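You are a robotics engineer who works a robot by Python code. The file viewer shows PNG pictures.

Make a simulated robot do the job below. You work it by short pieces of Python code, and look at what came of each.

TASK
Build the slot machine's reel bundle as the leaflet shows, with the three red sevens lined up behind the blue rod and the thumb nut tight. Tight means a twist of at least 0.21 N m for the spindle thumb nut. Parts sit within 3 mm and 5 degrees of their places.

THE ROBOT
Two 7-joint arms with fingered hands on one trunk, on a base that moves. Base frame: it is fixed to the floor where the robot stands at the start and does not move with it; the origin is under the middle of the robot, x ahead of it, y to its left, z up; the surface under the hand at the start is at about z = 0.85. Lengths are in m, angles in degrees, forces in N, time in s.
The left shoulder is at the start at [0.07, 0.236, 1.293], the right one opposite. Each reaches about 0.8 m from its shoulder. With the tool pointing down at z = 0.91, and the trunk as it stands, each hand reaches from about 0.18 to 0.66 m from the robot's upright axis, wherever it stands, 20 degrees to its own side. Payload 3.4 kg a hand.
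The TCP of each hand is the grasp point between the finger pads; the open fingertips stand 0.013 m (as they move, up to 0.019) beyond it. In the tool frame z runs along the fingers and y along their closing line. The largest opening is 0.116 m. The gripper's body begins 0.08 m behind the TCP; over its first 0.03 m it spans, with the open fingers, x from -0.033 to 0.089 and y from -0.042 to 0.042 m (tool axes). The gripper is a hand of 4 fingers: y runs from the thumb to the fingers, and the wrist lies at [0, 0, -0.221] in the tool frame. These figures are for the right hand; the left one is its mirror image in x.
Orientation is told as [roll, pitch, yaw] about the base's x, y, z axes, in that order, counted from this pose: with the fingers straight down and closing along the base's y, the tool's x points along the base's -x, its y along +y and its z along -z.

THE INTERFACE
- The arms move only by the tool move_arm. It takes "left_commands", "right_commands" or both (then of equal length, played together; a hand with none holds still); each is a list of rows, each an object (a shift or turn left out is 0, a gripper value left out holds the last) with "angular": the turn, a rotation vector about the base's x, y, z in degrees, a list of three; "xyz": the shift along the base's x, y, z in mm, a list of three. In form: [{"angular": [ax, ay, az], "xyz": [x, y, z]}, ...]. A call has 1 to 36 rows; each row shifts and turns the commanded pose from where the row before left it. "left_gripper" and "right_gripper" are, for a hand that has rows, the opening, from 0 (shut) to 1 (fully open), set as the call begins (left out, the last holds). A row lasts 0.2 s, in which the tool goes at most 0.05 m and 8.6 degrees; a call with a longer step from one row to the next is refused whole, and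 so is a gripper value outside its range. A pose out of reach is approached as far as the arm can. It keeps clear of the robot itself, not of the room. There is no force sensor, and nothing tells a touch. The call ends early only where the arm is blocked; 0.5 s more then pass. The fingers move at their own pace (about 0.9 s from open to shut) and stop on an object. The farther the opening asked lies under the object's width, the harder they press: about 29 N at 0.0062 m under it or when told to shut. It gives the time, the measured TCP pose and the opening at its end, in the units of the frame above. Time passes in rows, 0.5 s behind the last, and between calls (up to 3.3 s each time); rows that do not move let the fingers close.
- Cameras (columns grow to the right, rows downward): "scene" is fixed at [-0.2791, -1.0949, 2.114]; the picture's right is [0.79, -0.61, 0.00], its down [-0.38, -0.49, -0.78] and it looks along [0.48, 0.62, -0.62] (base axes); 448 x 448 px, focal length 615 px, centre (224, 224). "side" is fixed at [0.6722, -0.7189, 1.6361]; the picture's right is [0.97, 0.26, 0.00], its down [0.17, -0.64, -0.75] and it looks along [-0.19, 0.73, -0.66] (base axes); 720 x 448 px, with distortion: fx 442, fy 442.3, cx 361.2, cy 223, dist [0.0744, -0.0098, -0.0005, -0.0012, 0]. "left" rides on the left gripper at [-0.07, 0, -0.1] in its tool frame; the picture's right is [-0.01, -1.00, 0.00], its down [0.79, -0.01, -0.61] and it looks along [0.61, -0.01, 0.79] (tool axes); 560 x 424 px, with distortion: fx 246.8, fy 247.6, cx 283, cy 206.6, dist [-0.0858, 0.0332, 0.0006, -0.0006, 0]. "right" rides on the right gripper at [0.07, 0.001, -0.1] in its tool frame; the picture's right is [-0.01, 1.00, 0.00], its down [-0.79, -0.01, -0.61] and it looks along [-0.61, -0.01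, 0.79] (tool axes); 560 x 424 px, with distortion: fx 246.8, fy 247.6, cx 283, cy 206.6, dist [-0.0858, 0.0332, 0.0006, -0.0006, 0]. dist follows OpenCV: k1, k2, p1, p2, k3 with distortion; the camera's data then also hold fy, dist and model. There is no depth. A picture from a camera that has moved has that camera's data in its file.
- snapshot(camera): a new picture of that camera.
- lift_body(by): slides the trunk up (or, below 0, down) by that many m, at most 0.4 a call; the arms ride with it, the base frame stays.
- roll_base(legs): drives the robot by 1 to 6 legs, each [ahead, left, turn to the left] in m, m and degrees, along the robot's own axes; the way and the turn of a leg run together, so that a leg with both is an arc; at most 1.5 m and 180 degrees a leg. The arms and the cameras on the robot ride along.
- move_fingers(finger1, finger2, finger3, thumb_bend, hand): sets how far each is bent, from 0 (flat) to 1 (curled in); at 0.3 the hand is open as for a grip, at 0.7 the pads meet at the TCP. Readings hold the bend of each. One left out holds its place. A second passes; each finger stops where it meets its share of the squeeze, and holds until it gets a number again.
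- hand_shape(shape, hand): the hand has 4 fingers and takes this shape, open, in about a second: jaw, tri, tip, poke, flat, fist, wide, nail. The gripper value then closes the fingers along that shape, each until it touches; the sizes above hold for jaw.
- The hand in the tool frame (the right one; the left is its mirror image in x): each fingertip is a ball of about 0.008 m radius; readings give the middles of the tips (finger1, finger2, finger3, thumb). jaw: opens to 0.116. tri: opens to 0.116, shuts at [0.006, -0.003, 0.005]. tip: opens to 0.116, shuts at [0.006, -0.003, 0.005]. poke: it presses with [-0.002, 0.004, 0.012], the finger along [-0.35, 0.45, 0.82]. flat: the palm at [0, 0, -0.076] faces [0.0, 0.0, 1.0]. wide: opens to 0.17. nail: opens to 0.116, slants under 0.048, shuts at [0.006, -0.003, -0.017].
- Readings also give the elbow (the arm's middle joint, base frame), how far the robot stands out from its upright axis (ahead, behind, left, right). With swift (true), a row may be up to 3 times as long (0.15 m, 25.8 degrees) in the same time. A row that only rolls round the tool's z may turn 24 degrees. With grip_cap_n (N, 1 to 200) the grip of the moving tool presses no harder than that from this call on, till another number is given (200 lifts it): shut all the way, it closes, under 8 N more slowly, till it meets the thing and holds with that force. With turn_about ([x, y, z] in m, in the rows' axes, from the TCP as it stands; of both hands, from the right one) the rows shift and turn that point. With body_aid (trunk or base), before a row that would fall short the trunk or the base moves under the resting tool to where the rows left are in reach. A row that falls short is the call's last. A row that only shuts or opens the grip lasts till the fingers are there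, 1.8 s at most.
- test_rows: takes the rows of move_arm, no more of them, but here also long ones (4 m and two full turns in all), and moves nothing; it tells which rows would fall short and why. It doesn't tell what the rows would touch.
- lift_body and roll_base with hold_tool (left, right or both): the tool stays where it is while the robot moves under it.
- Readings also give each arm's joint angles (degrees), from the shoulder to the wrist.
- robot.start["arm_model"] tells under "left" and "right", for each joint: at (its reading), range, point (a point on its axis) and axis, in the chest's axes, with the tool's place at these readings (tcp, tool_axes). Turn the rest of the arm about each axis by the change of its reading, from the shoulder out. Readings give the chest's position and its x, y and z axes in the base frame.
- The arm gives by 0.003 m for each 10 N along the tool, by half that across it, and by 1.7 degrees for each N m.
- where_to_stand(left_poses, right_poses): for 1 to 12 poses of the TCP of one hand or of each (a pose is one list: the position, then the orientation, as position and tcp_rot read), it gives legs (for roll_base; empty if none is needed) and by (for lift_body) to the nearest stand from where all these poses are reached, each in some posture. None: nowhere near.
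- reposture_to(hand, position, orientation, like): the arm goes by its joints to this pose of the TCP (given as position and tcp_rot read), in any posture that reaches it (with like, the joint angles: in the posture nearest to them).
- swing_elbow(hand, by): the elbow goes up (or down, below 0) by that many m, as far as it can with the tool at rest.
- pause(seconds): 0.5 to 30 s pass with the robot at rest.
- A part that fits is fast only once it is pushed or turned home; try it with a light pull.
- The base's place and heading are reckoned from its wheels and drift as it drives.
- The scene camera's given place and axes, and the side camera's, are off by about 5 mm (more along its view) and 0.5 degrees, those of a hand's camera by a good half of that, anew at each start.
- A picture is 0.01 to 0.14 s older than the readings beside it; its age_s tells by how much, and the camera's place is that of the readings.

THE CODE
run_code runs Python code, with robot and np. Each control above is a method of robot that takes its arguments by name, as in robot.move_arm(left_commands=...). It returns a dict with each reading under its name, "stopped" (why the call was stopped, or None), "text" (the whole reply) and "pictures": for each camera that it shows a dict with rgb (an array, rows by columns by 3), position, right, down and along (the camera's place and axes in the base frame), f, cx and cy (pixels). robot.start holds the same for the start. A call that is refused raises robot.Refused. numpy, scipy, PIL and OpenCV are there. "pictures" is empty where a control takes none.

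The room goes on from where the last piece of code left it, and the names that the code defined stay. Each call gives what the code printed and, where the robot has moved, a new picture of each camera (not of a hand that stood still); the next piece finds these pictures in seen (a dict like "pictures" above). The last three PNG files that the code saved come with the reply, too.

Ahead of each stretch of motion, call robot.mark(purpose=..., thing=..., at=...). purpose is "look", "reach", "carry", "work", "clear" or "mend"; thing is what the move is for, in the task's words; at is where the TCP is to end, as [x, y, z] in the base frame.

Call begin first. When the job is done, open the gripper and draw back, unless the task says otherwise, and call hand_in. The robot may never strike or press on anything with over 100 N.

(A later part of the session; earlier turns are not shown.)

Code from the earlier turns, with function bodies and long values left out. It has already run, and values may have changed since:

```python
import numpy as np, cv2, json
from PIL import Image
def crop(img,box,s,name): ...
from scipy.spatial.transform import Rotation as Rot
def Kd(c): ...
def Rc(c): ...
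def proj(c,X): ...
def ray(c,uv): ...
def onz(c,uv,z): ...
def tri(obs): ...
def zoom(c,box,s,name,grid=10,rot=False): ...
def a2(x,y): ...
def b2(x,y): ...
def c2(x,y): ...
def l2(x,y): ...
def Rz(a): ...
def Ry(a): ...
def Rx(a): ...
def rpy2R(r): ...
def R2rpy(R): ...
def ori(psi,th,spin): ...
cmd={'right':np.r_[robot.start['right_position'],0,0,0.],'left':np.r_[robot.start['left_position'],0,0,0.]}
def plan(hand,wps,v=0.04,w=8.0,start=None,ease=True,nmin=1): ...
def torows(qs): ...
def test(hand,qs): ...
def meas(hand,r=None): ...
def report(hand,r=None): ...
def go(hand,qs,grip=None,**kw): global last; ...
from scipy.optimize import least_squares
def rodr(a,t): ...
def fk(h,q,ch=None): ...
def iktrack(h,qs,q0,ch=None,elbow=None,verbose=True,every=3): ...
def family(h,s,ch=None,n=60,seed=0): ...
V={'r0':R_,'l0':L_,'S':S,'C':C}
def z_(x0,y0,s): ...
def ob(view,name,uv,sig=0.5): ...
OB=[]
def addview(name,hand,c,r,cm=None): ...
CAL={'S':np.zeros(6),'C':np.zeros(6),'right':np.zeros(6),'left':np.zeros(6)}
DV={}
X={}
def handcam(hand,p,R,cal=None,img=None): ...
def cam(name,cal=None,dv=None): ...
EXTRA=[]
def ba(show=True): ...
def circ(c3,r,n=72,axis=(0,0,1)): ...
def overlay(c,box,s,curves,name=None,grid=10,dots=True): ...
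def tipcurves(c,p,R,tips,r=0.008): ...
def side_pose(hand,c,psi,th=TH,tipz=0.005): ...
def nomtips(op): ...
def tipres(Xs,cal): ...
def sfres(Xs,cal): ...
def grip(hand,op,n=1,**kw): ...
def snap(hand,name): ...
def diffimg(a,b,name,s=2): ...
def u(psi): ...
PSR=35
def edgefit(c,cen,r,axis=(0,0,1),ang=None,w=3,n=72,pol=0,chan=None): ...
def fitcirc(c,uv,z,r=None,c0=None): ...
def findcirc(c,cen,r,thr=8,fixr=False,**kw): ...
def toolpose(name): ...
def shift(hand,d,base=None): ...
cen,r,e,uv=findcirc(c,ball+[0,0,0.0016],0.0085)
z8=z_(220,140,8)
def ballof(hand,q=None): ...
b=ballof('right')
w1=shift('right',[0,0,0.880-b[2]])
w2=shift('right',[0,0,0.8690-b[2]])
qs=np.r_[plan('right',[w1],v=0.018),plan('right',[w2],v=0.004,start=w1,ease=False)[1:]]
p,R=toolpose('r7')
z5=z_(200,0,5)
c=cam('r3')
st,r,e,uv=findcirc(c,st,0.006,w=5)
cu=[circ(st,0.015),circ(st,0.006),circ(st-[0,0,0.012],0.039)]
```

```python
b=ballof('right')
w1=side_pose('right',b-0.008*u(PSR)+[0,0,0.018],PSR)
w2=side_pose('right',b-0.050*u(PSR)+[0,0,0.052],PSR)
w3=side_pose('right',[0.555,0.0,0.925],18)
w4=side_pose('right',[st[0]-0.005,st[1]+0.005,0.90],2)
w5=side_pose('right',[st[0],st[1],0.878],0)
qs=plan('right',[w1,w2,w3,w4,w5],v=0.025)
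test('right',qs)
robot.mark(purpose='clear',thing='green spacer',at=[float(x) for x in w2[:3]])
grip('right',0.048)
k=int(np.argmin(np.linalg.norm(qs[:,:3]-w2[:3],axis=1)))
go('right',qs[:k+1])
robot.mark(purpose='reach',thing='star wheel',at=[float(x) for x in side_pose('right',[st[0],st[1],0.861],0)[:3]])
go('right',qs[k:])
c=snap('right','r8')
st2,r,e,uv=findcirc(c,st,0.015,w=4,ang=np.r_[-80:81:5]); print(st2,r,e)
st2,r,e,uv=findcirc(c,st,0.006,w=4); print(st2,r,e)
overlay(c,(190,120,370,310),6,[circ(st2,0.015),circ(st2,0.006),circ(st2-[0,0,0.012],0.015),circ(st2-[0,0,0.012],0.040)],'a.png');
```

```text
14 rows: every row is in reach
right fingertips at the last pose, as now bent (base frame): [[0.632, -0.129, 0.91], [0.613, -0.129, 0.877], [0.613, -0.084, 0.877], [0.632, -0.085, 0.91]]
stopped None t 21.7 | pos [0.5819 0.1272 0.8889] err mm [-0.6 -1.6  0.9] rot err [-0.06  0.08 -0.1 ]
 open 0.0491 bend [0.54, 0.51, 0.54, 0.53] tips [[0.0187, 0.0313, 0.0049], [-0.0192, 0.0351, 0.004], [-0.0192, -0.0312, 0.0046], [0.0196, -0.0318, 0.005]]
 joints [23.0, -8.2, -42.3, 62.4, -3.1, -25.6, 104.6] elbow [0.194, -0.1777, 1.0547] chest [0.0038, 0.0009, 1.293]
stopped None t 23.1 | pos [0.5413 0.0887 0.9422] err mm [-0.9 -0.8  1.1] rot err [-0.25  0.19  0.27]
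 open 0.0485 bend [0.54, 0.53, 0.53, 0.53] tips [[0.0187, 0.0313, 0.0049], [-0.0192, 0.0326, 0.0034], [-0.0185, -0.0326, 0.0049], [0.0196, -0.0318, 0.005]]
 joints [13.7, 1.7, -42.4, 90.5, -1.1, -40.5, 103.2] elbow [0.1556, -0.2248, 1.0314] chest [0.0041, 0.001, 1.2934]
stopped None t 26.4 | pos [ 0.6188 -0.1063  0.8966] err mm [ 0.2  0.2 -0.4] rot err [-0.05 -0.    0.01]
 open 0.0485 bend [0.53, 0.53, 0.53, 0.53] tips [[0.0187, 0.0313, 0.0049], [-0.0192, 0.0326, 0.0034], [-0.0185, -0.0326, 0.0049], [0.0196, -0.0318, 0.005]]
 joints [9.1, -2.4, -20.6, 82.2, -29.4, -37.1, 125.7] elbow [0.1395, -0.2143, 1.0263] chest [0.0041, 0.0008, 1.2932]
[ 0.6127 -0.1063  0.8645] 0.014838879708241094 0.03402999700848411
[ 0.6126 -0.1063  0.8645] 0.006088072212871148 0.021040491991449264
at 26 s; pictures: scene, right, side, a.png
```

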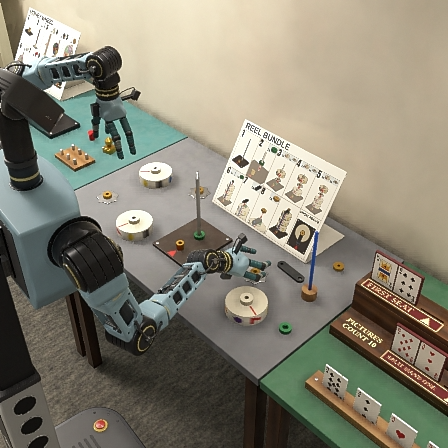

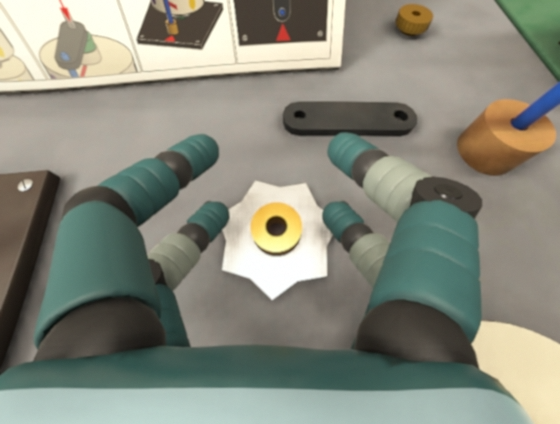

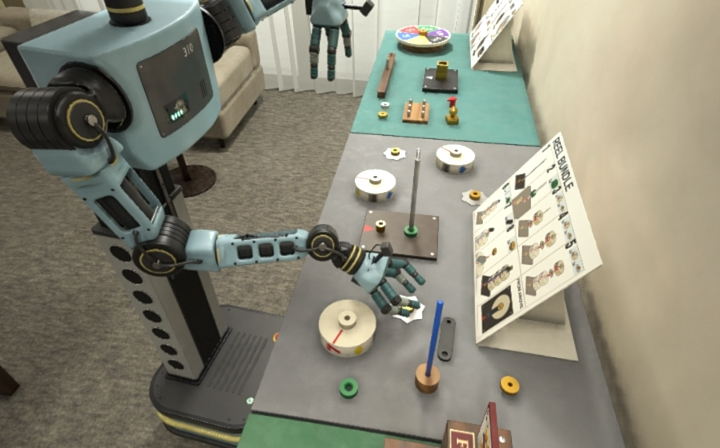

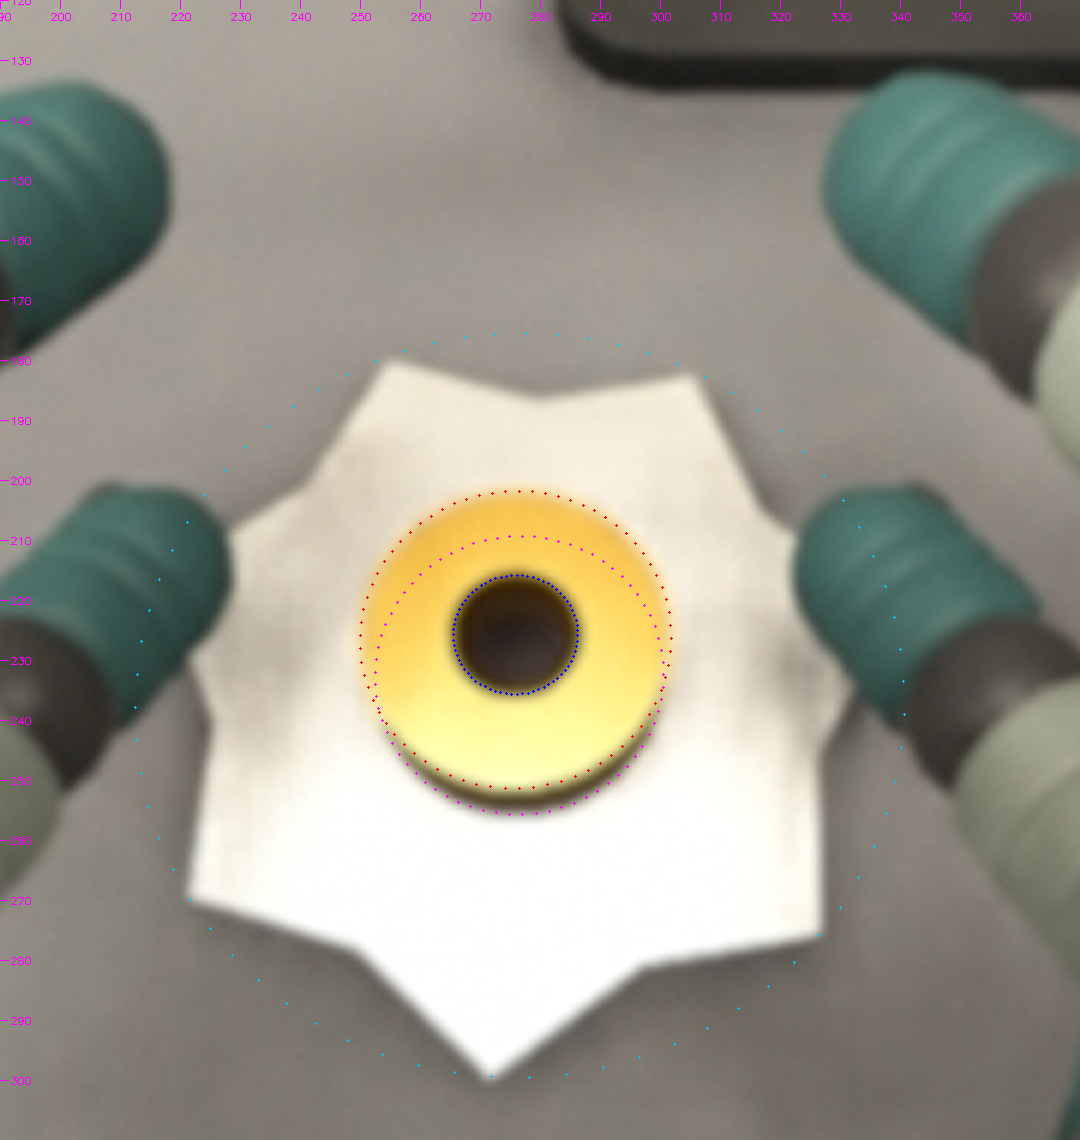

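```python
go('right',plan('right',[side_pose('right',[st2[0],st2[1],0.8613],0)],v=0.007))
grip('right',0.0255)
c=snap('right','r9'); p,R=toolpose('r9'); ball=p+R@[-0.019,0,0.005]
cen,r,e,uv=findcirc(c,ball+[0,0,0.0032],0.006,w=4); print('hole',cen,r,e,'off',cen-ball)
overlay(c,(190,120,370,310),6,[circ(cen,0.015),circ(cen,0.006),circ(cen-[0,0,0.012],0.015),circ(cen-[0,0,0.012],0.040)],'a.png');
```

```text
stopped None t 27.9 | pos [ 0.6188 -0.1063  0.8792] err mm [ 1.  -0.  -1.1] rot err [ 0.  -0.2  0.2]
 open 0.0485 bend [0.53, 0.53, 0.53, 0.53] tips [[0.0187, 0.0313, 0.0049], [-0.0192, 0.0326, 0.0034], [-0.0187, -0.0318, 0.0048], [0.0196, -0.0318, 0.005]]
 joints [9.2, -3.3, -19.7, 78.5, -31.8, -33.8, 127.5] elbow [0.1385, -0.2096, 1.0291] chest [0.0038, 0.0009, 1.2932]
stopped None t 29.3 | pos [ 0.6179 -0.1061  0.8808] err mm [0.1 0.2 0.5] rot err [-0.05 -0.    0.11]
 open 0.024 bend [0.62, 0.6, 0.61, 0.62] tips [[0.0193, 0.0207, 0.005], [-0.0193, 0.0217, 0.0048], [-0.019, -0.0213, 0.0052], [0.0196, -0.0213, 0.0055]]
 joints [9.2, -3.3, -19.7, 78.6, -31.8, -34.0, 127.4] elbow [0.1385, -0.2096, 1.0291] chest [0.0015, 0.0011, 1.2943]
hole [ 0.6129 -0.1068  0.8639] 0.006124068405064096 0.03486195179645346 off [ 0.0004 -0.0004  0.0032]
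at 29 s; pictures: scene, right, side, a.png
```

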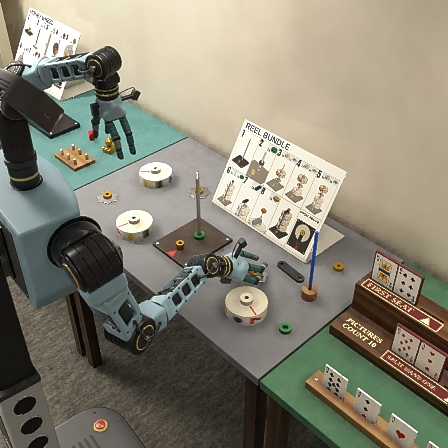

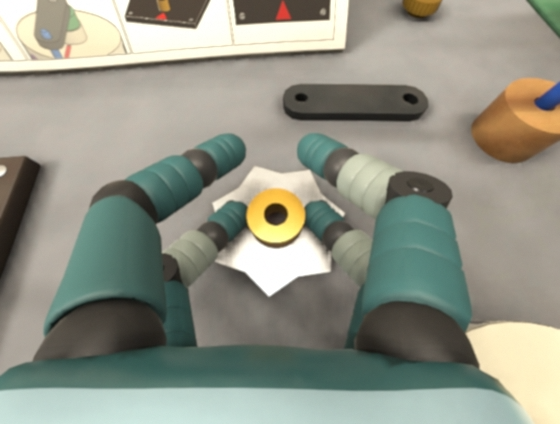

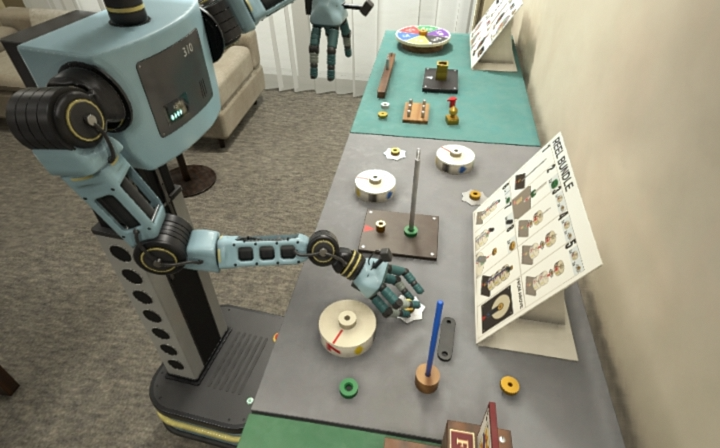

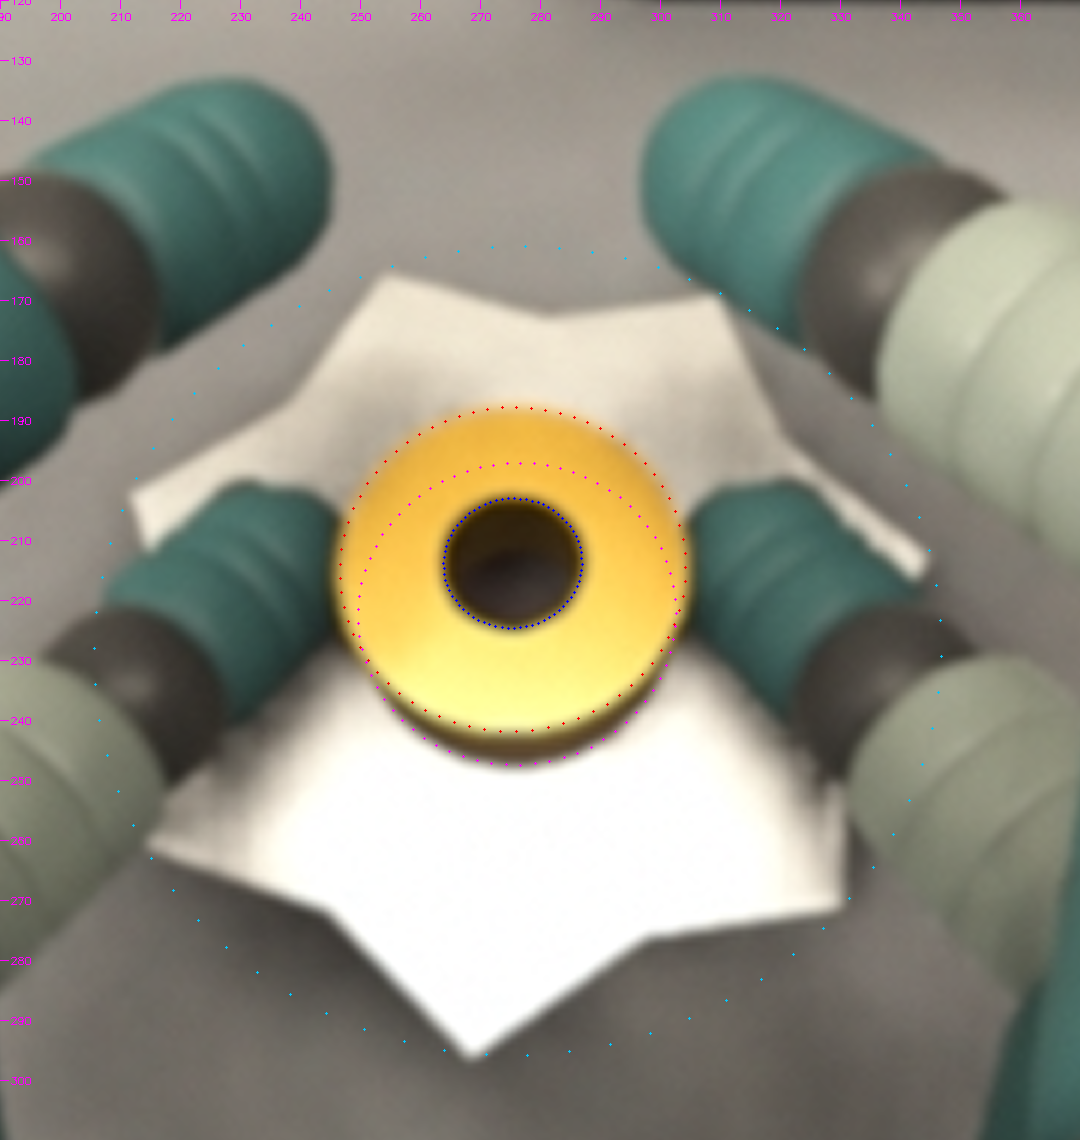

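```python
SP=X['sptop'].copy()
def over(hand,psi,z,off=(0,0),back=0.0,at=None):
    at=SP if at is None else at
    return side_pose(hand,np.r_[at[:2],z]-Rz(psi)@np.r_[off[0]+back,off[1],0],psi)
b=ballof('right'); off=(0.0004,-0.0004)
w1=side_pose('right',b+[-0.002,0.003,0.04],1)
w2=over('right',30,1.11,off,back=0.10,at=SP+[0.02,-0.02,0])
w3=over('right',PSR,1.135,off,back=0.03)
w4=over('right',PSR,1.128,off)
qs=plan('right',[w1,w2,w3,w4],v=0.03)
for q in qs: 
    bb=ballof('right',q); print(np.round([np.linalg.norm(bb[:2]-SP[:2]),bb[2]],3),end=' ')
robot.mark(purpose='carry',thing='star wheel',at=[float(x) for x in over('right',PSR,0.882)[:3]])
go('right',qs)
c=snap('right','r10'); p,R=toolpose('r10'); ball=p+R@[-0.019,0,0.005]
cen,r,e,uv=findcirc(c,ball+[0,0,0.0032],0.015,w=4,ang=PSR+np.r_[-60:61:5,120:241:5]); print('hub',cen,r,e,'off',Rz(-PSR)@(cen-ball),'to spindle',SP-cen)
overlay(c,(200,140,360,310),7,[circ(cen,0.015),circ(cen,0.006),circ(cen-[0,0,0.012],0.040),circ(SP,0.004)],'a.png');
```

```text
[0.235 0.861] [0.234 0.876] [0.231 0.905] [0.224 0.932] [0.212 0.957] [0.199 0.981] [0.184 1.002] [0.169 1.022] [0.154 1.042] [0.14 1.06] [0.125 1.078] [0.111 1.095] [0.095 1.112] [0.07  1.125] [0.043 1.134] [0.014 1.133] [0.001 1.128] stopped None t 33.2 | pos [0.5819 0.1293 1.147 ] err mm [-0.   0.1  0. ] rot err [-0.2  -0.14  0.07]
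 open 0.0248 bend [0.61, 0.61, 0.61, 0.62] tips [[0.0193, 0.0206, 0.0051], [-0.0195, 0.0216, 0.0046], [-0.019, -0.0213, 0.0052], [0.0196, -0.0213, 0.0055]]
 joints [35.7, -11.9, -37.0, 94.0, 5.0, -69.2, 99.7] elbow [0.2425, -0.1599, 1.0925] chest [0.0025, 0.002, 1.2926]
hub [0.5684 0.1178 1.1307] 0.0029721424141079056 0.12697296651997078 off [-0.0128 -0.0014  0.0032] to spindle [ 0.0099  0.0083 -0.0206]
at 33 s; pictures: scene, right, side, a.png
```

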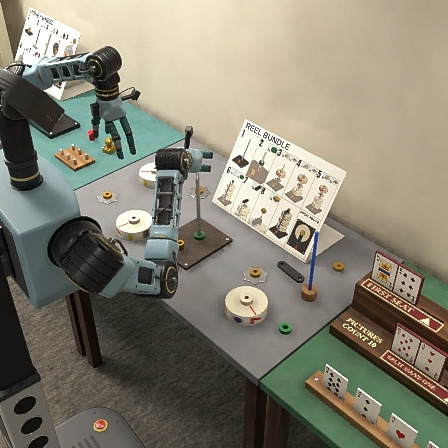

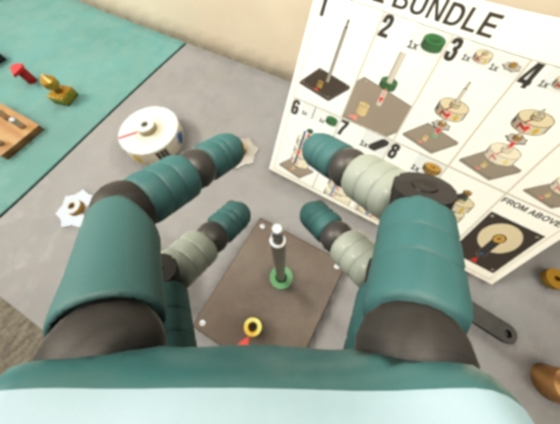

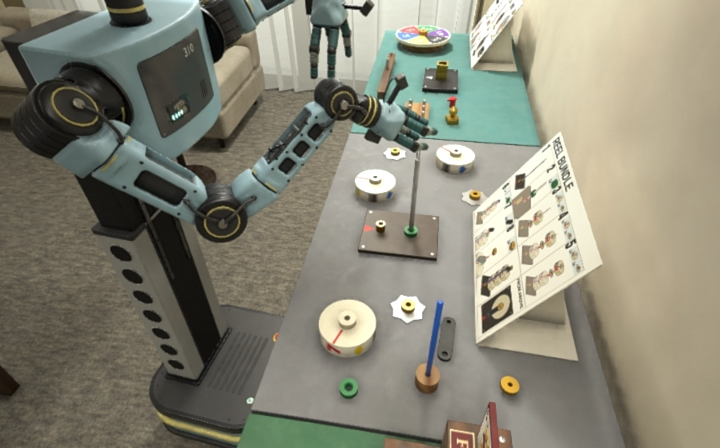

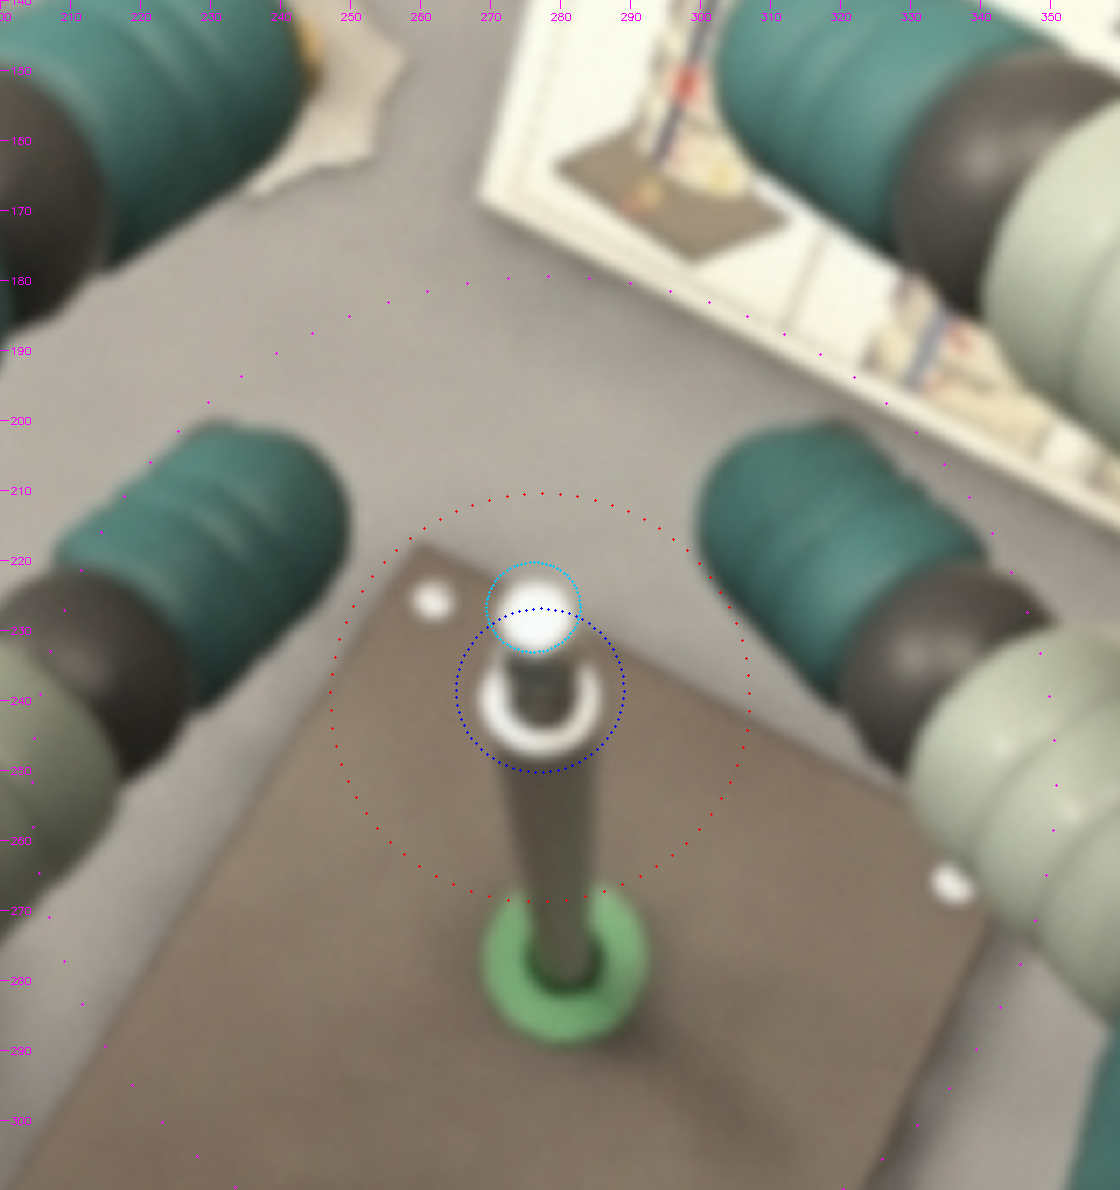

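```python
z7=z_(200,140,7)
for k,uv in [('sptop',z7(535,616)),('spshoulder',z7(539,697)),('s3',z7(432,600)),('s4',z7(952,885))]: ob('r10',k,uv,0.4)
w1=over('right',PSR,1.133,back=0.035)
w2=over('right',28,1.09,back=0.09,at=SP+[0.03,-0.03,0])
w3=side_pose('right',[st2[0]-0.003,st2[1]+0.005,0.905],1)
w4=side_pose('right',[st2[0],st2[1],0.877],0)
robot.mark(purpose='mend',thing='star wheel',at=[float(x) for x in side_pose('right',[st2[0],st2[1],0.862],0)[:3]])
go('right',plan('right',[w1,w2,w3,w4],v=0.035),grip=0.048/0.116)
c=snap('right','r11')
st3,r,e,uv=findcirc(c,st2,0.006,w=4); print(st3,r,e)
overlay(c,(190,120,370,310),6,[circ(st3,0.015),circ(st3,0.006),circ(st3-[0,0,0.012],0.015),circ(st3-[0,0,0.012],0.040)],'a.png');
```

```text
stopped None t 36.2 | pos [ 0.6164 -0.1075  0.8962] err mm [-1.4 -1.2  0.2] rot err [ 0.1   0.2  -0.13]
 open 0.0471 bend [0.54, 0.54, 0.54, 0.54] tips [[0.0183, 0.0322, 0.0055], [-0.0193, 0.0319, 0.0053], [-0.0195, -0.0322, 0.0045], [0.0181, -0.0322, 0.0042]]
 joints [9.9, 0.8, -24.2, 82.7, -29.2, -38.9, 130.3] elbow [0.1439, -0.2273, 1.0291] chest [0.0023, 0.0016, 1.293]
[ 0.614  -0.1066  0.8645] 0.006056007340807245 0.024174715434380645
at 36 s; pictures: scene, right, side, a.png
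```

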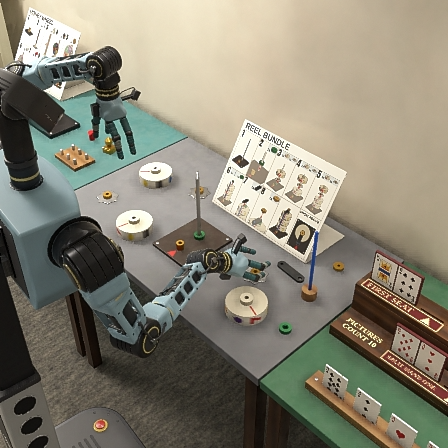

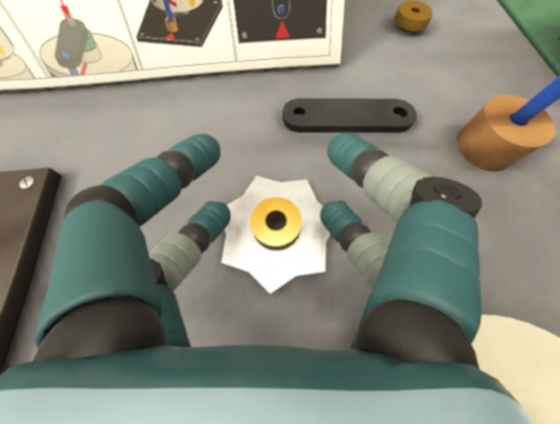

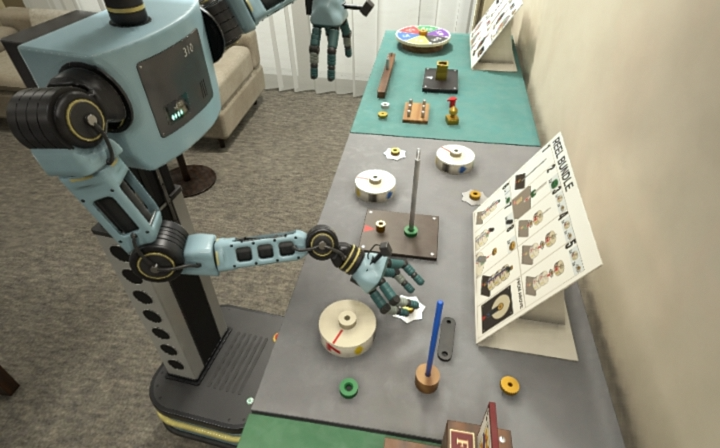

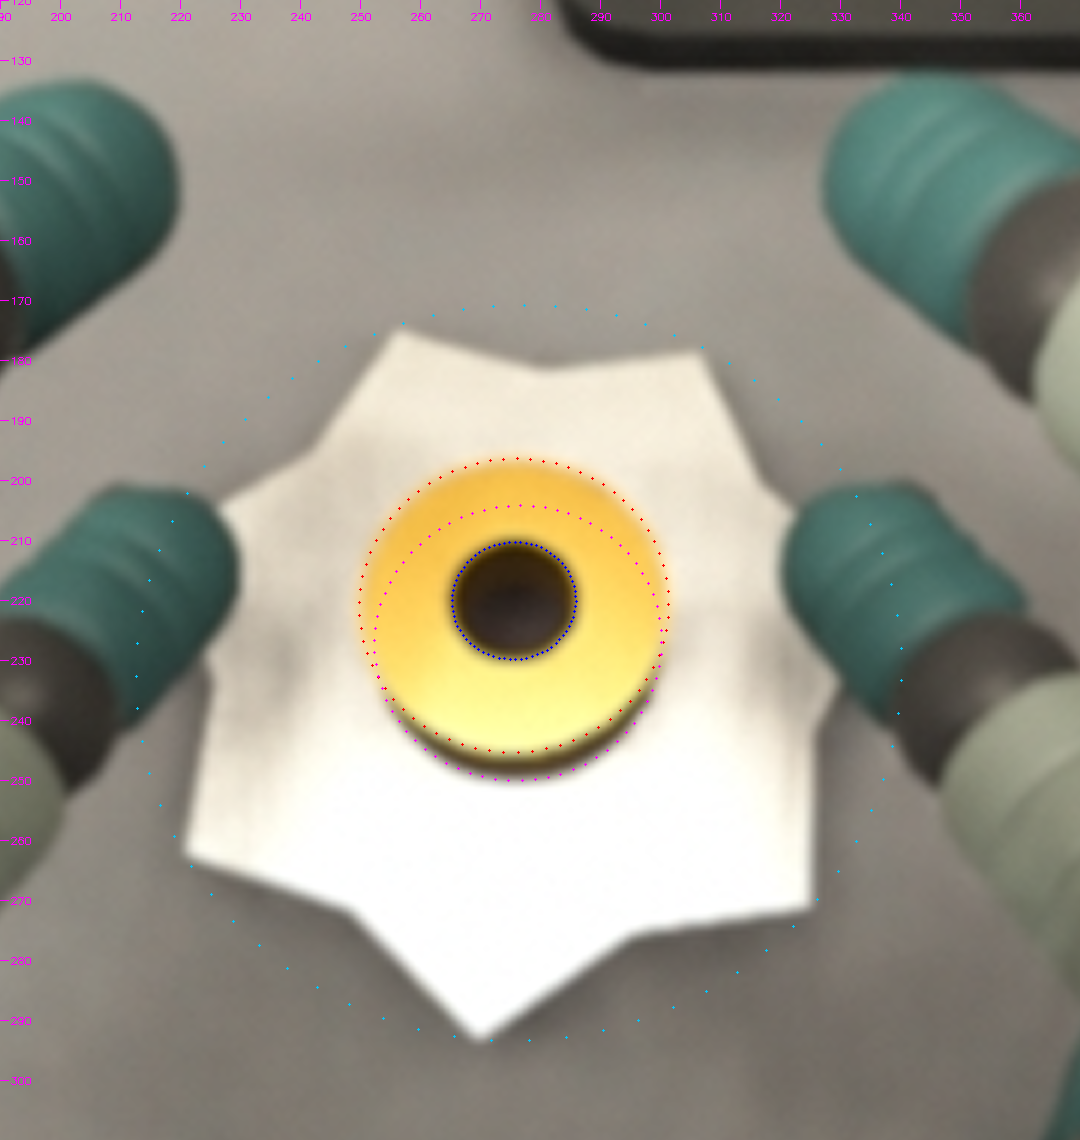

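```python
p,R=toolpose('r11'); ball=p+R@[-0.019,0,0.005]; print(ball,ballof('right'))
go('right',plan('right',[shift('right',np.r_[st3[:2],0.8616]-ball)],v=0.007))
grip('right',0.020,n=2)
c0=snap('right','r12')
qs=np.array([shift('right',[0,0,z]) for z in [0,0.002,0.005,0.010,0.016]])
go('right',qs)
c=snap('right','r13')
Image.fromarray(np.hstack([zoom(c0,(190,120,370,310),4,None),zoom(c,(190,120,370,310),4,None)])).save('a.png')
```

```text
[ 0.6116 -0.1067  0.8767] [ 0.6126 -0.1063  0.877 ]
stopped None t 37.4 | pos [ 0.6201 -0.1075  0.8822] err mm [-0.1 -1.3  1.3] rot err [ 0.1   0.2  -0.23]
 open 0.0471 bend [0.54, 0.54, 0.54, 0.54] tips [[0.0183, 0.0322, 0.0055], [-0.0193, 0.0319, 0.0053], [-0.0195, -0.0322, 0.0045], [0.0181, -0.0322, 0.0042]]
 joints [10.7, -0.2, -23.5, 78.7, -31.1, -36.1, 131.9] elbow [0.1503, -0.2222, 1.0266] chest [0.0024, 0.0016, 1.293]
stopped None t 39.0 | pos [ 0.6182 -0.1068  0.8817] err mm [-2.  -0.6  0.8] rot err [ 0.1   0.1  -0.13]
 open 0.0202 bend [0.64, 0.61, 0.61, 0.63] tips [[0.0191, 0.0184, 0.0042], [-0.0189, 0.0211, 0.0058], [-0.019, -0.0211, 0.0057], [0.0185, -0.0177, 0.0043]]
 joints [10.7, -0.2, -23.5, 78.8, -31.0, -36.2, 131.8] elbow [0.1459, -0.2232, 1.0292] chest [0.003, 0.0007, 1.2938]
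stopped None t 40.5 | pos [ 0.6201 -0.1066  0.8964] err mm [-0.1 -0.4 -0.5] rot err [ 0.1   0.1  -0.13]
 open 0.0211 bend [0.63, 0.61, 0.62, 0.63] tips [[0.0191, 0.0184, 0.0042], [-0.0191, 0.0202, 0.0052], [-0.0194, -0.0205, 0.004], [0.0185, -0.0177, 0.0043]]
 joints [10.5, 0.2, -23.7, 82.0, -29.1, -38.7, 129.7] elbow [0.1433, -0.2242, 1.0274] chest [0.0038, 0.0012, 1.2934]
at 40 s; pictures: scene, right, side, a.png
```

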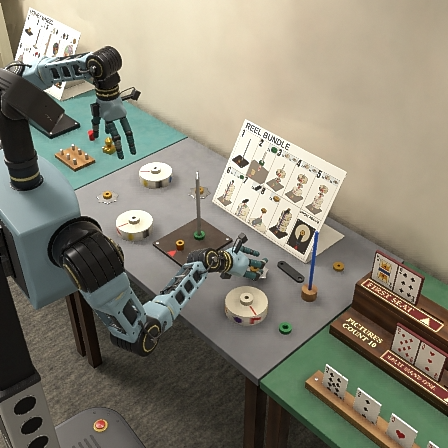

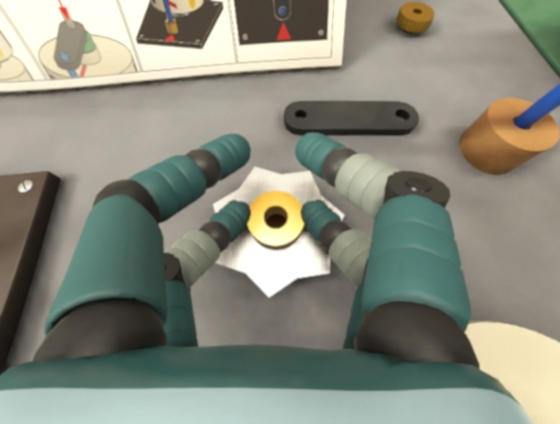

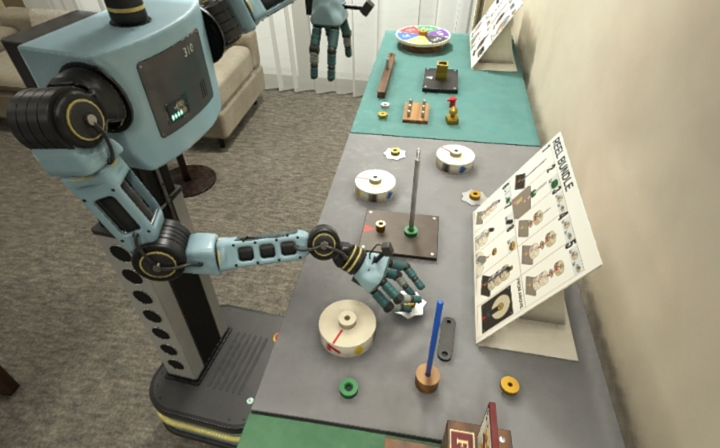

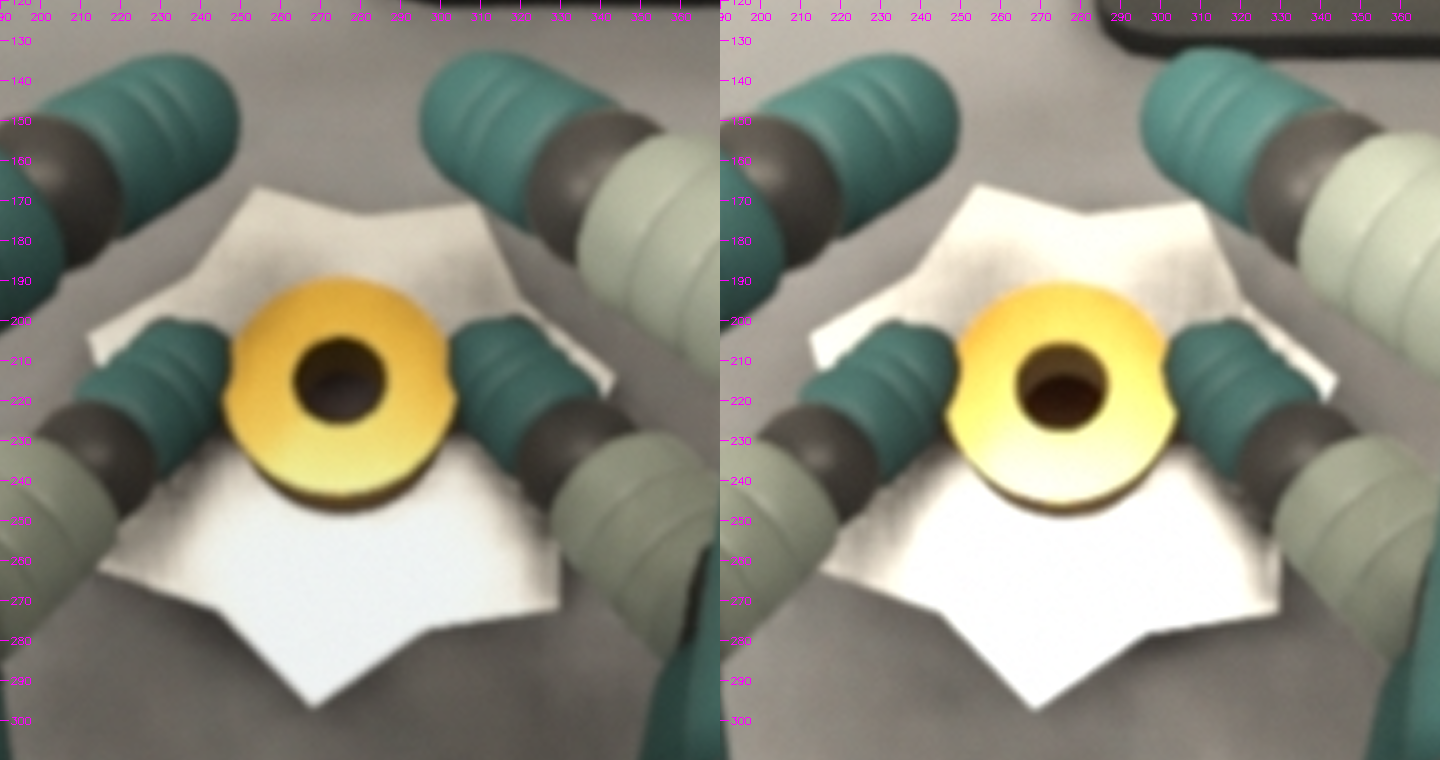

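```python
def frame(x):  # x: centre(3), tilt about x,y (deg)
    return x[:3],Rot.from_rotvec(np.radians([x[3],x[4],0])).as_matrix()
def onplane(c,uv,p0,n):
    v=ray(c,uv); t=((p0-c['position'])@n)/(v@n); return c['position']+v*t[:,None]
def corner(c,uv,win=3):
    g=cv2.cvtColor(c['rgb'],cv2.COLOR_RGB2GRAY); p=np.array(uv,np.float32).reshape(-1,1,2).copy()
    return cv2.cornerSubPix(g,p,(win,win),(-1,-1),(3,40,0.001)).reshape(-1,2)
def fitpose(c,x0,circles,tips=None,tipdef=(0.040,-0.012),it=3,zprior=None):
    # circles: (radius, dz, angles, width, free radius)
    x=np.r_[x0,[ci[0] for ci in circles],0.]
    for k in range(it):
        p,R=frame(x); E=[]
        for i,ci in enumerate(circles):
            uv,stg=edgefit(c,p+R[:,2]*ci[1],x[5+i],axis=R[:,2],ang=ci[2],w=ci[3],**(ci[5] if len(ci)>5 else {})); E.append(uv[stg>6])
        if tips is not None:
            d=(onplane(c,tips,p+R[:,2]*tipdef[1],R[:,2])-p)@R; a=np.arctan2(d[:,1],d[:,0]); a0=np.angle(np.exp(7j*a).sum())/7; ak=np.round((a-a0)/(2*np.pi/7))*2*np.pi/7; x[-1]=a0
        def res(x):
            p,R=frame(x); r=[]
            for i,ci in enumerate(circles):
                q=p+R[:,2]*ci[1]; d=np.linalg.norm(onplane(c,E[i],q,R[:,2])-q,axis=1)
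                r.append((d-x[5+i])/0.00025); r.append([(x[5+i]-ci[0])/ci[4]])
            if tips is not None:
                T=p+np.c_[tipdef[0]*np.cos(ak+x[-1]),tipdef[0]*np.sin(ak+x[-1]),np.full(len(ak),tipdef[1])]@R.T
                r.append((proj(c,T)-tips).ravel()/0.25)
            else: r.append([x[-1]])
            if zprior is not None: r.append([(x[2]-zprior[0])/zprior[1]])
            r.append(x[3:5]/30)
            return np.concatenate(r)
        s=least_squares(res,x,x_scale=np.r_[[1e-3]*3,1,1,[1e-3]*len(circles),0.01],loss='soft_l1'); x=s.x
    return x,np.median(np.abs(s.fun)),E
z4b=z_(190,120,4)
for nm,T,ox in [('r12',[(255,186),(477,203),(615,376),(559,608),(314,710),(99,567),(87,334)],0),('r13',[(977,184),(1200,202),(1337,378),(1280,611),(1035,711),(820,569),(809,335)],720)]:
    c=cam(nm); p,R=toolpose(nm); ball=p+R@[-0.019,0,0.005]
    T=corner(c,[z4b(x-ox,y) for x,y in T])
    x,e,E=fitpose(c,np.r_[ball+[0,0,0.003],0,0],[(0.0061,0,None,3,0.0003),(0.015,0,np.r_[-50:51:5,130:231:5],2,0.0003)],T)
    print(nm,'off mm',np.round((x[:3]-ball)*1000,2),'tilt',x[3:5],'radii',x[5:7],e)
```

```text
r12 off mm [ 0.16 -0.07  1.8 ] tilt [0.1268 0.8637] radii [0.0062 0.0152] 0.2443529118398534
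r13 off mm [-0.54 -0.29  1.43] tilt [ 0.0434 -1.4282] radii [0.0061 0.0152] 0.3740997954805487
at 40 s; pictures: none, as the robot has not moved
```

```python
def starpose(nm,hand,psi,T0=None,x0=None):
    c=cam(nm); p,R=toolpose(nm); ball=p+R@[-0.019 if hand=='right' else 0.019,0,0.005]
    T=corner(c,T0) if T0 is not None else None
    x,e,E=fitpose(c,np.r_[ball+[0,0,0.002],0,0] if x0 is None else x0,[(0.0061,0,None,3,0.0002),(0.0152,0,psi+np.r_[-50:51:5,130:231:5],2,0.0002)],T)
    print(nm,'off mm (fwd,left,up)',np.round(Rz(-psi)@(x[:3]-ball)*1000,2),'tilt (roll,pitch)',np.round(Rz(-psi)[:2,:2]@x[3:5],2),'radii',x[5:7],round(e,2))
    return x,T,ball
T13=[z4b(x-720,y) for x,y in [(977,184),(1200,202),(1337,378),(1280,611),(1035,711),(820,569),(809,335)]]
z6b=z_(190,120,6)
starpose('r9','right',0,[z6b(*t) for t in [(384,274),(717,296),(928,563),(843,908),(472,1058),(149,845),(131,497)]])
starpose('r13','right',0,T13)
last=robot.pause(seconds=1.5); report('right')
snap('right','r14'); x,T,ball=starpose('r14','right',0,T13)
```

```text
r9 off mm (fwd,left,up) [ 0.61 -0.37  2.59] tilt (roll,pitch) [0.37 1.08] radii [0.0062 0.0153] 0.26
r13 off mm (fwd,left,up) [-0.53 -0.3   1.42] tilt (roll,pitch) [ 0.05 -1.42] radii [0.0061 0.0152] 0.37
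stopped None t 42.0 | pos [ 0.6201 -0.1066  0.8963] err mm [-0.1 -0.4 -0.6] rot err [ 0.1   0.2  -0.13]
 open 0.0211 bend [0.63, 0.62, 0.62, 0.63] tips [[0.0191, 0.0184, 0.0042], [-0.0191, 0.0202, 0.0052], [-0.0194, -0.0205, 0.004], [0.0185, -0.0177, 0.0043]]
 joints [10.4, 0.2, -23.7, 82.0, -29.2, -38.7, 129.7] elbow [0.1433, -0.2242, 1.0274] chest [0.0037, 0.0012, 1.2934]
r14 off mm (fwd,left,up) [-0.52 -0.09  1.45] tilt (roll,pitch) [ 0.18 -1.23] radii [0.0061 0.0152] 0.33
at 42 s; pictures: scene, side
```

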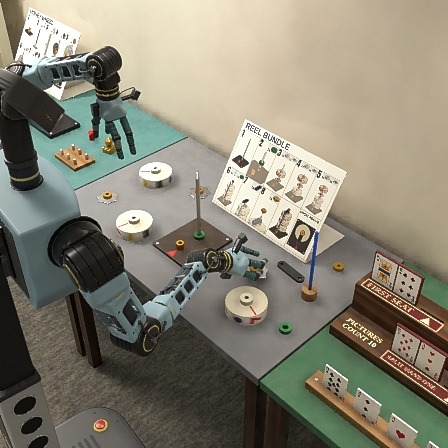

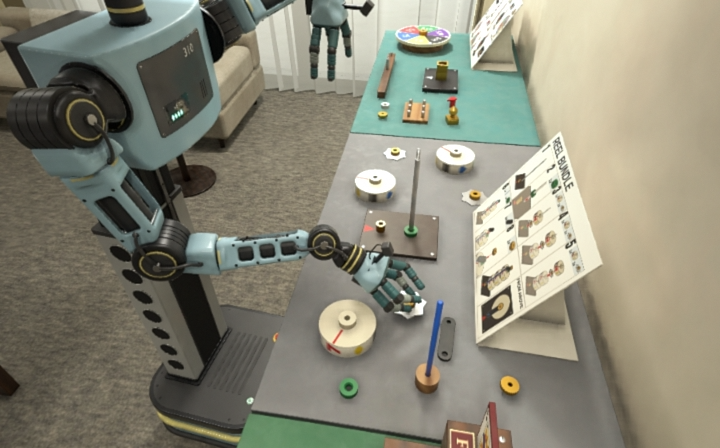

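```python
b=ballof('right'); off=(-0.0003,-0.0002)
w1=side_pose('right',b+[-0.003,0.005,0.035],1)
w2=over('right',30,1.112,off,back=0.10,at=SP+[0.02,-0.02,0])
w3=over('right',PSR,1.137,off,back=0.035)
w4=over('right',PSR,1.129,off)
qs=plan('right',[w1,w2,w3,w4],v=0.022)
robot.mark(purpose='carry',thing='star wheel',at=[float(x) for x in over('right',PSR,0.884)[:3]])
go('right',qs)
c=snap('right','r15'); x,T,ball=starpose('r15','right',PSR,T13); p_,R_s=frame(x)
print('bottom of the hole to the spindle',SP-(p_-0.015*R_s[:,2]))
overlay(c,(200,140,360,310),7,[circ(p_,0.015,axis=R_s[:,2]),circ(p_-0.015*R_s[:,2],0.006),circ(SP,0.004)],'a.png');
```

```text
stopped None t 47.7 | pos [0.5834 0.1313 1.1484] err mm [0.8 1.8 0.4] rot err [-0.04 -0.03  0.01]
 open 0.021 bend [0.63, 0.62, 0.62, 0.63] tips [[0.0191, 0.0184, 0.0042], [-0.0185, 0.0192, 0.0045], [-0.0194, -0.0185, 0.0053], [0.0185, -0.0177, 0.0043]]
 joints [36.5, -11.4, -37.7, 93.8, 5.4, -69.2, 100.9] elbow [0.2465, -0.1651, 1.0952] chest [0.0036, 0.0015, 1.293]
r15 off mm (fwd,left,up) [-0.53 -0.17  1.26] tilt (roll,pitch) [-0.02 -1.98] radii [0.0062 0.0152] 0.19
bottom of the hole to the spindle [-0.0009 -0.0017 -0.0048]
at 48 s; pictures: scene, right, side, a.png
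```

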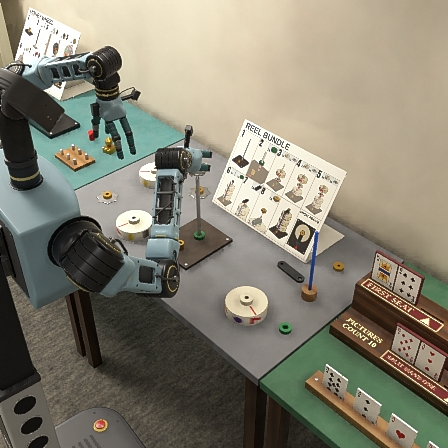

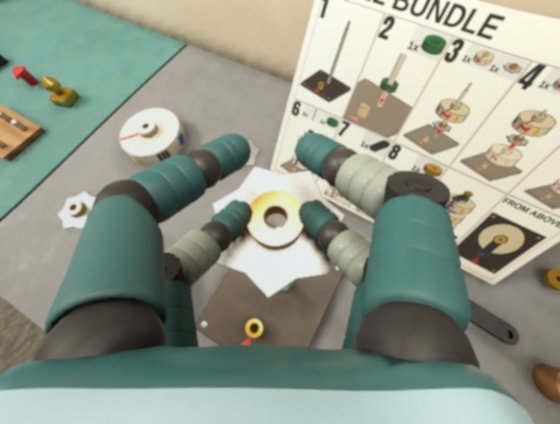

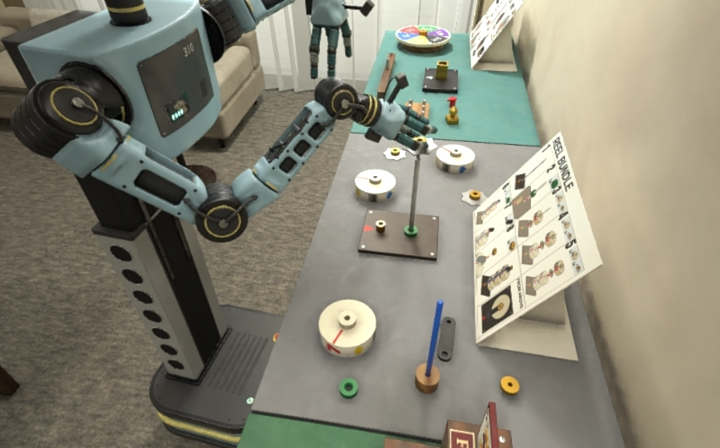

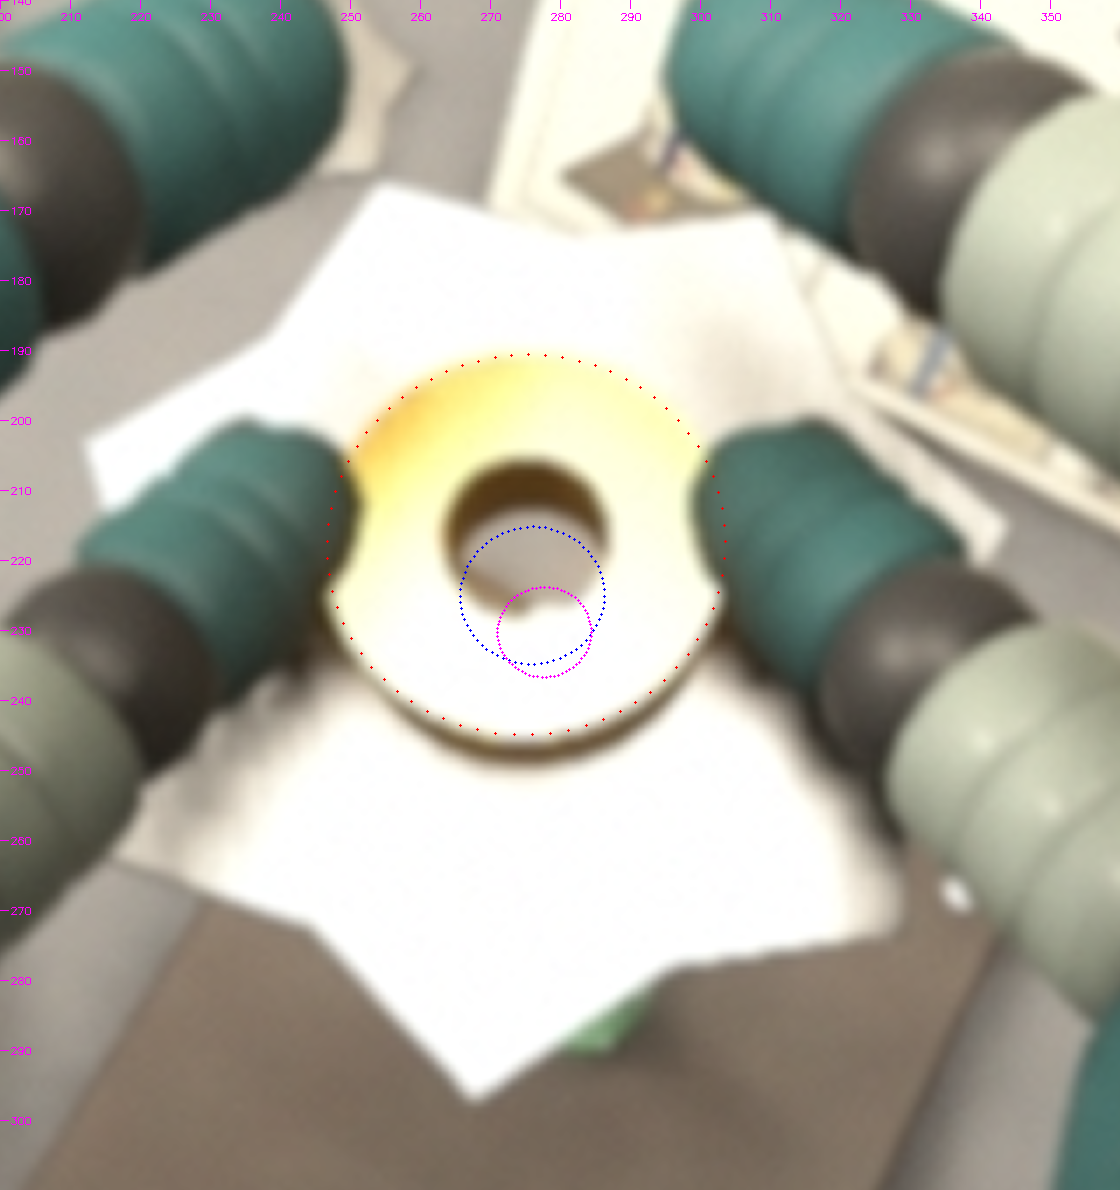

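```python
def blob(c,uv,w=6,sign=1):
    g=c['rgb'].astype(float).mean(2)*sign; x0,y0=int(round(uv[0])),int(round(uv[1]))
    for it in range(2):
        s=g[y0-w:y0+w+1,x0-w:x0+w+1]; m=np.clip(s-(np.median(s)+0.35*(s.max()-np.median(s))),0,None); m=np.minimum(m,0.5*m.max())
        yy,xx=np.mgrid[y0-w:y0+w+1,x0-w:x0+w+1]; q=np.array([(m*xx).sum(),(m*yy).sum()])/m.sum(); x0,y0=int(round(q[0])),int(round(q[1]))
    return q
def locate(name,feat,keep=True,sig=0.35):
    def res(d):
        c=cam(name,dv={name:d}); return np.r_[((proj(c,[X[k] for k in feat])-list(feat.values()))/sig).ravel(),d[:3]/0.0008,d[3:]/np.radians(0.1)]
    s=least_squares(res,np.zeros(6),x_scale=1e-3); DV[name]=s.x
    if keep:
        for k,uv in feat.items(): ob(name,k,uv,0.4)
    print('located',name,np.round(s.x[:3]*1000,2),np.round(np.degrees(s.x[3:]),2),'res',np.round(s.fun[:-6]*sig,1)); return cam(name)
c=cam('r15')
c=locate('r15',{'s2':blob(c,proj(c,X['s2'])[0]),'socket':blob(c,proj(c,X['socket'])[0],5,-1)})
x,T,ball=starpose('r15','right',PSR,T13); p_,R_s=frame(x); d=SP-(p_-0.012*R_s[:,2]); print(d)
w1=shift('right',[d[0],d[1],-0.002]); w2=shift('right',[d[0],d[1],-0.026])
go('right',np.r_[plan('right',[w1]),plan('right',[w2],v=0.007,start=w1)[1:]])
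c=snap('right','r16'); x,T,ball=starpose('r16','right',PSR,T13); p_,R_s=frame(x)
print('bottom of the hole to the shoulder',X['spshoulder']-(p_-0.012*R_s[:,2]))
overlay(c,(220,170,340,280),9,[circ(p_,0.015,axis=R_s[:,2]),circ(p_,0.0061),circ(SP,0.004)],'a.png');
```

```text
located r15 [-0.29 -0.16  0.07] [-0.01  0.03  0.02] res [-0.1  0.2  0.1 -0.1]
r15 off mm (fwd,left,up) [-0.53 -0.17  1.26] tilt (roll,pitch) [-0.01 -1.95] radii [0.0062 0.0152] 0.19
[-0.0005 -0.0015 -0.0078]
stopped None t 49.5 | pos [0.5827 0.1271 1.1218] err mm [ 0.6 -0.8 -0.2] rot err [-0.04 -0.03  0.11]
 open 0.021 bend [0.63, 0.62, 0.62, 0.63] tips [[0.0191, 0.0184, 0.0042], [-0.0185, 0.0192, 0.0045], [-0.0194, -0.0185, 0.0053], [0.0185, -0.0177, 0.0043]]
 joints [33.8, -9.2, -39.0, 93.7, 5.2, -65.6, 101.4] elbow [0.2373, -0.1739, 1.0839] chest [0.0035, 0.0015, 1.2929]
r16 off mm (fwd,left,up) [-0.54 -0.17  1.39] tilt (roll,pitch) [-0.11 -1.7 ] radii [0.0062 0.0152] 0.44
bottom of the hole to the shoulder [-0.0001  0.0019 -0.0083]
at 50 s; pictures: scene, right, side, a.png
```

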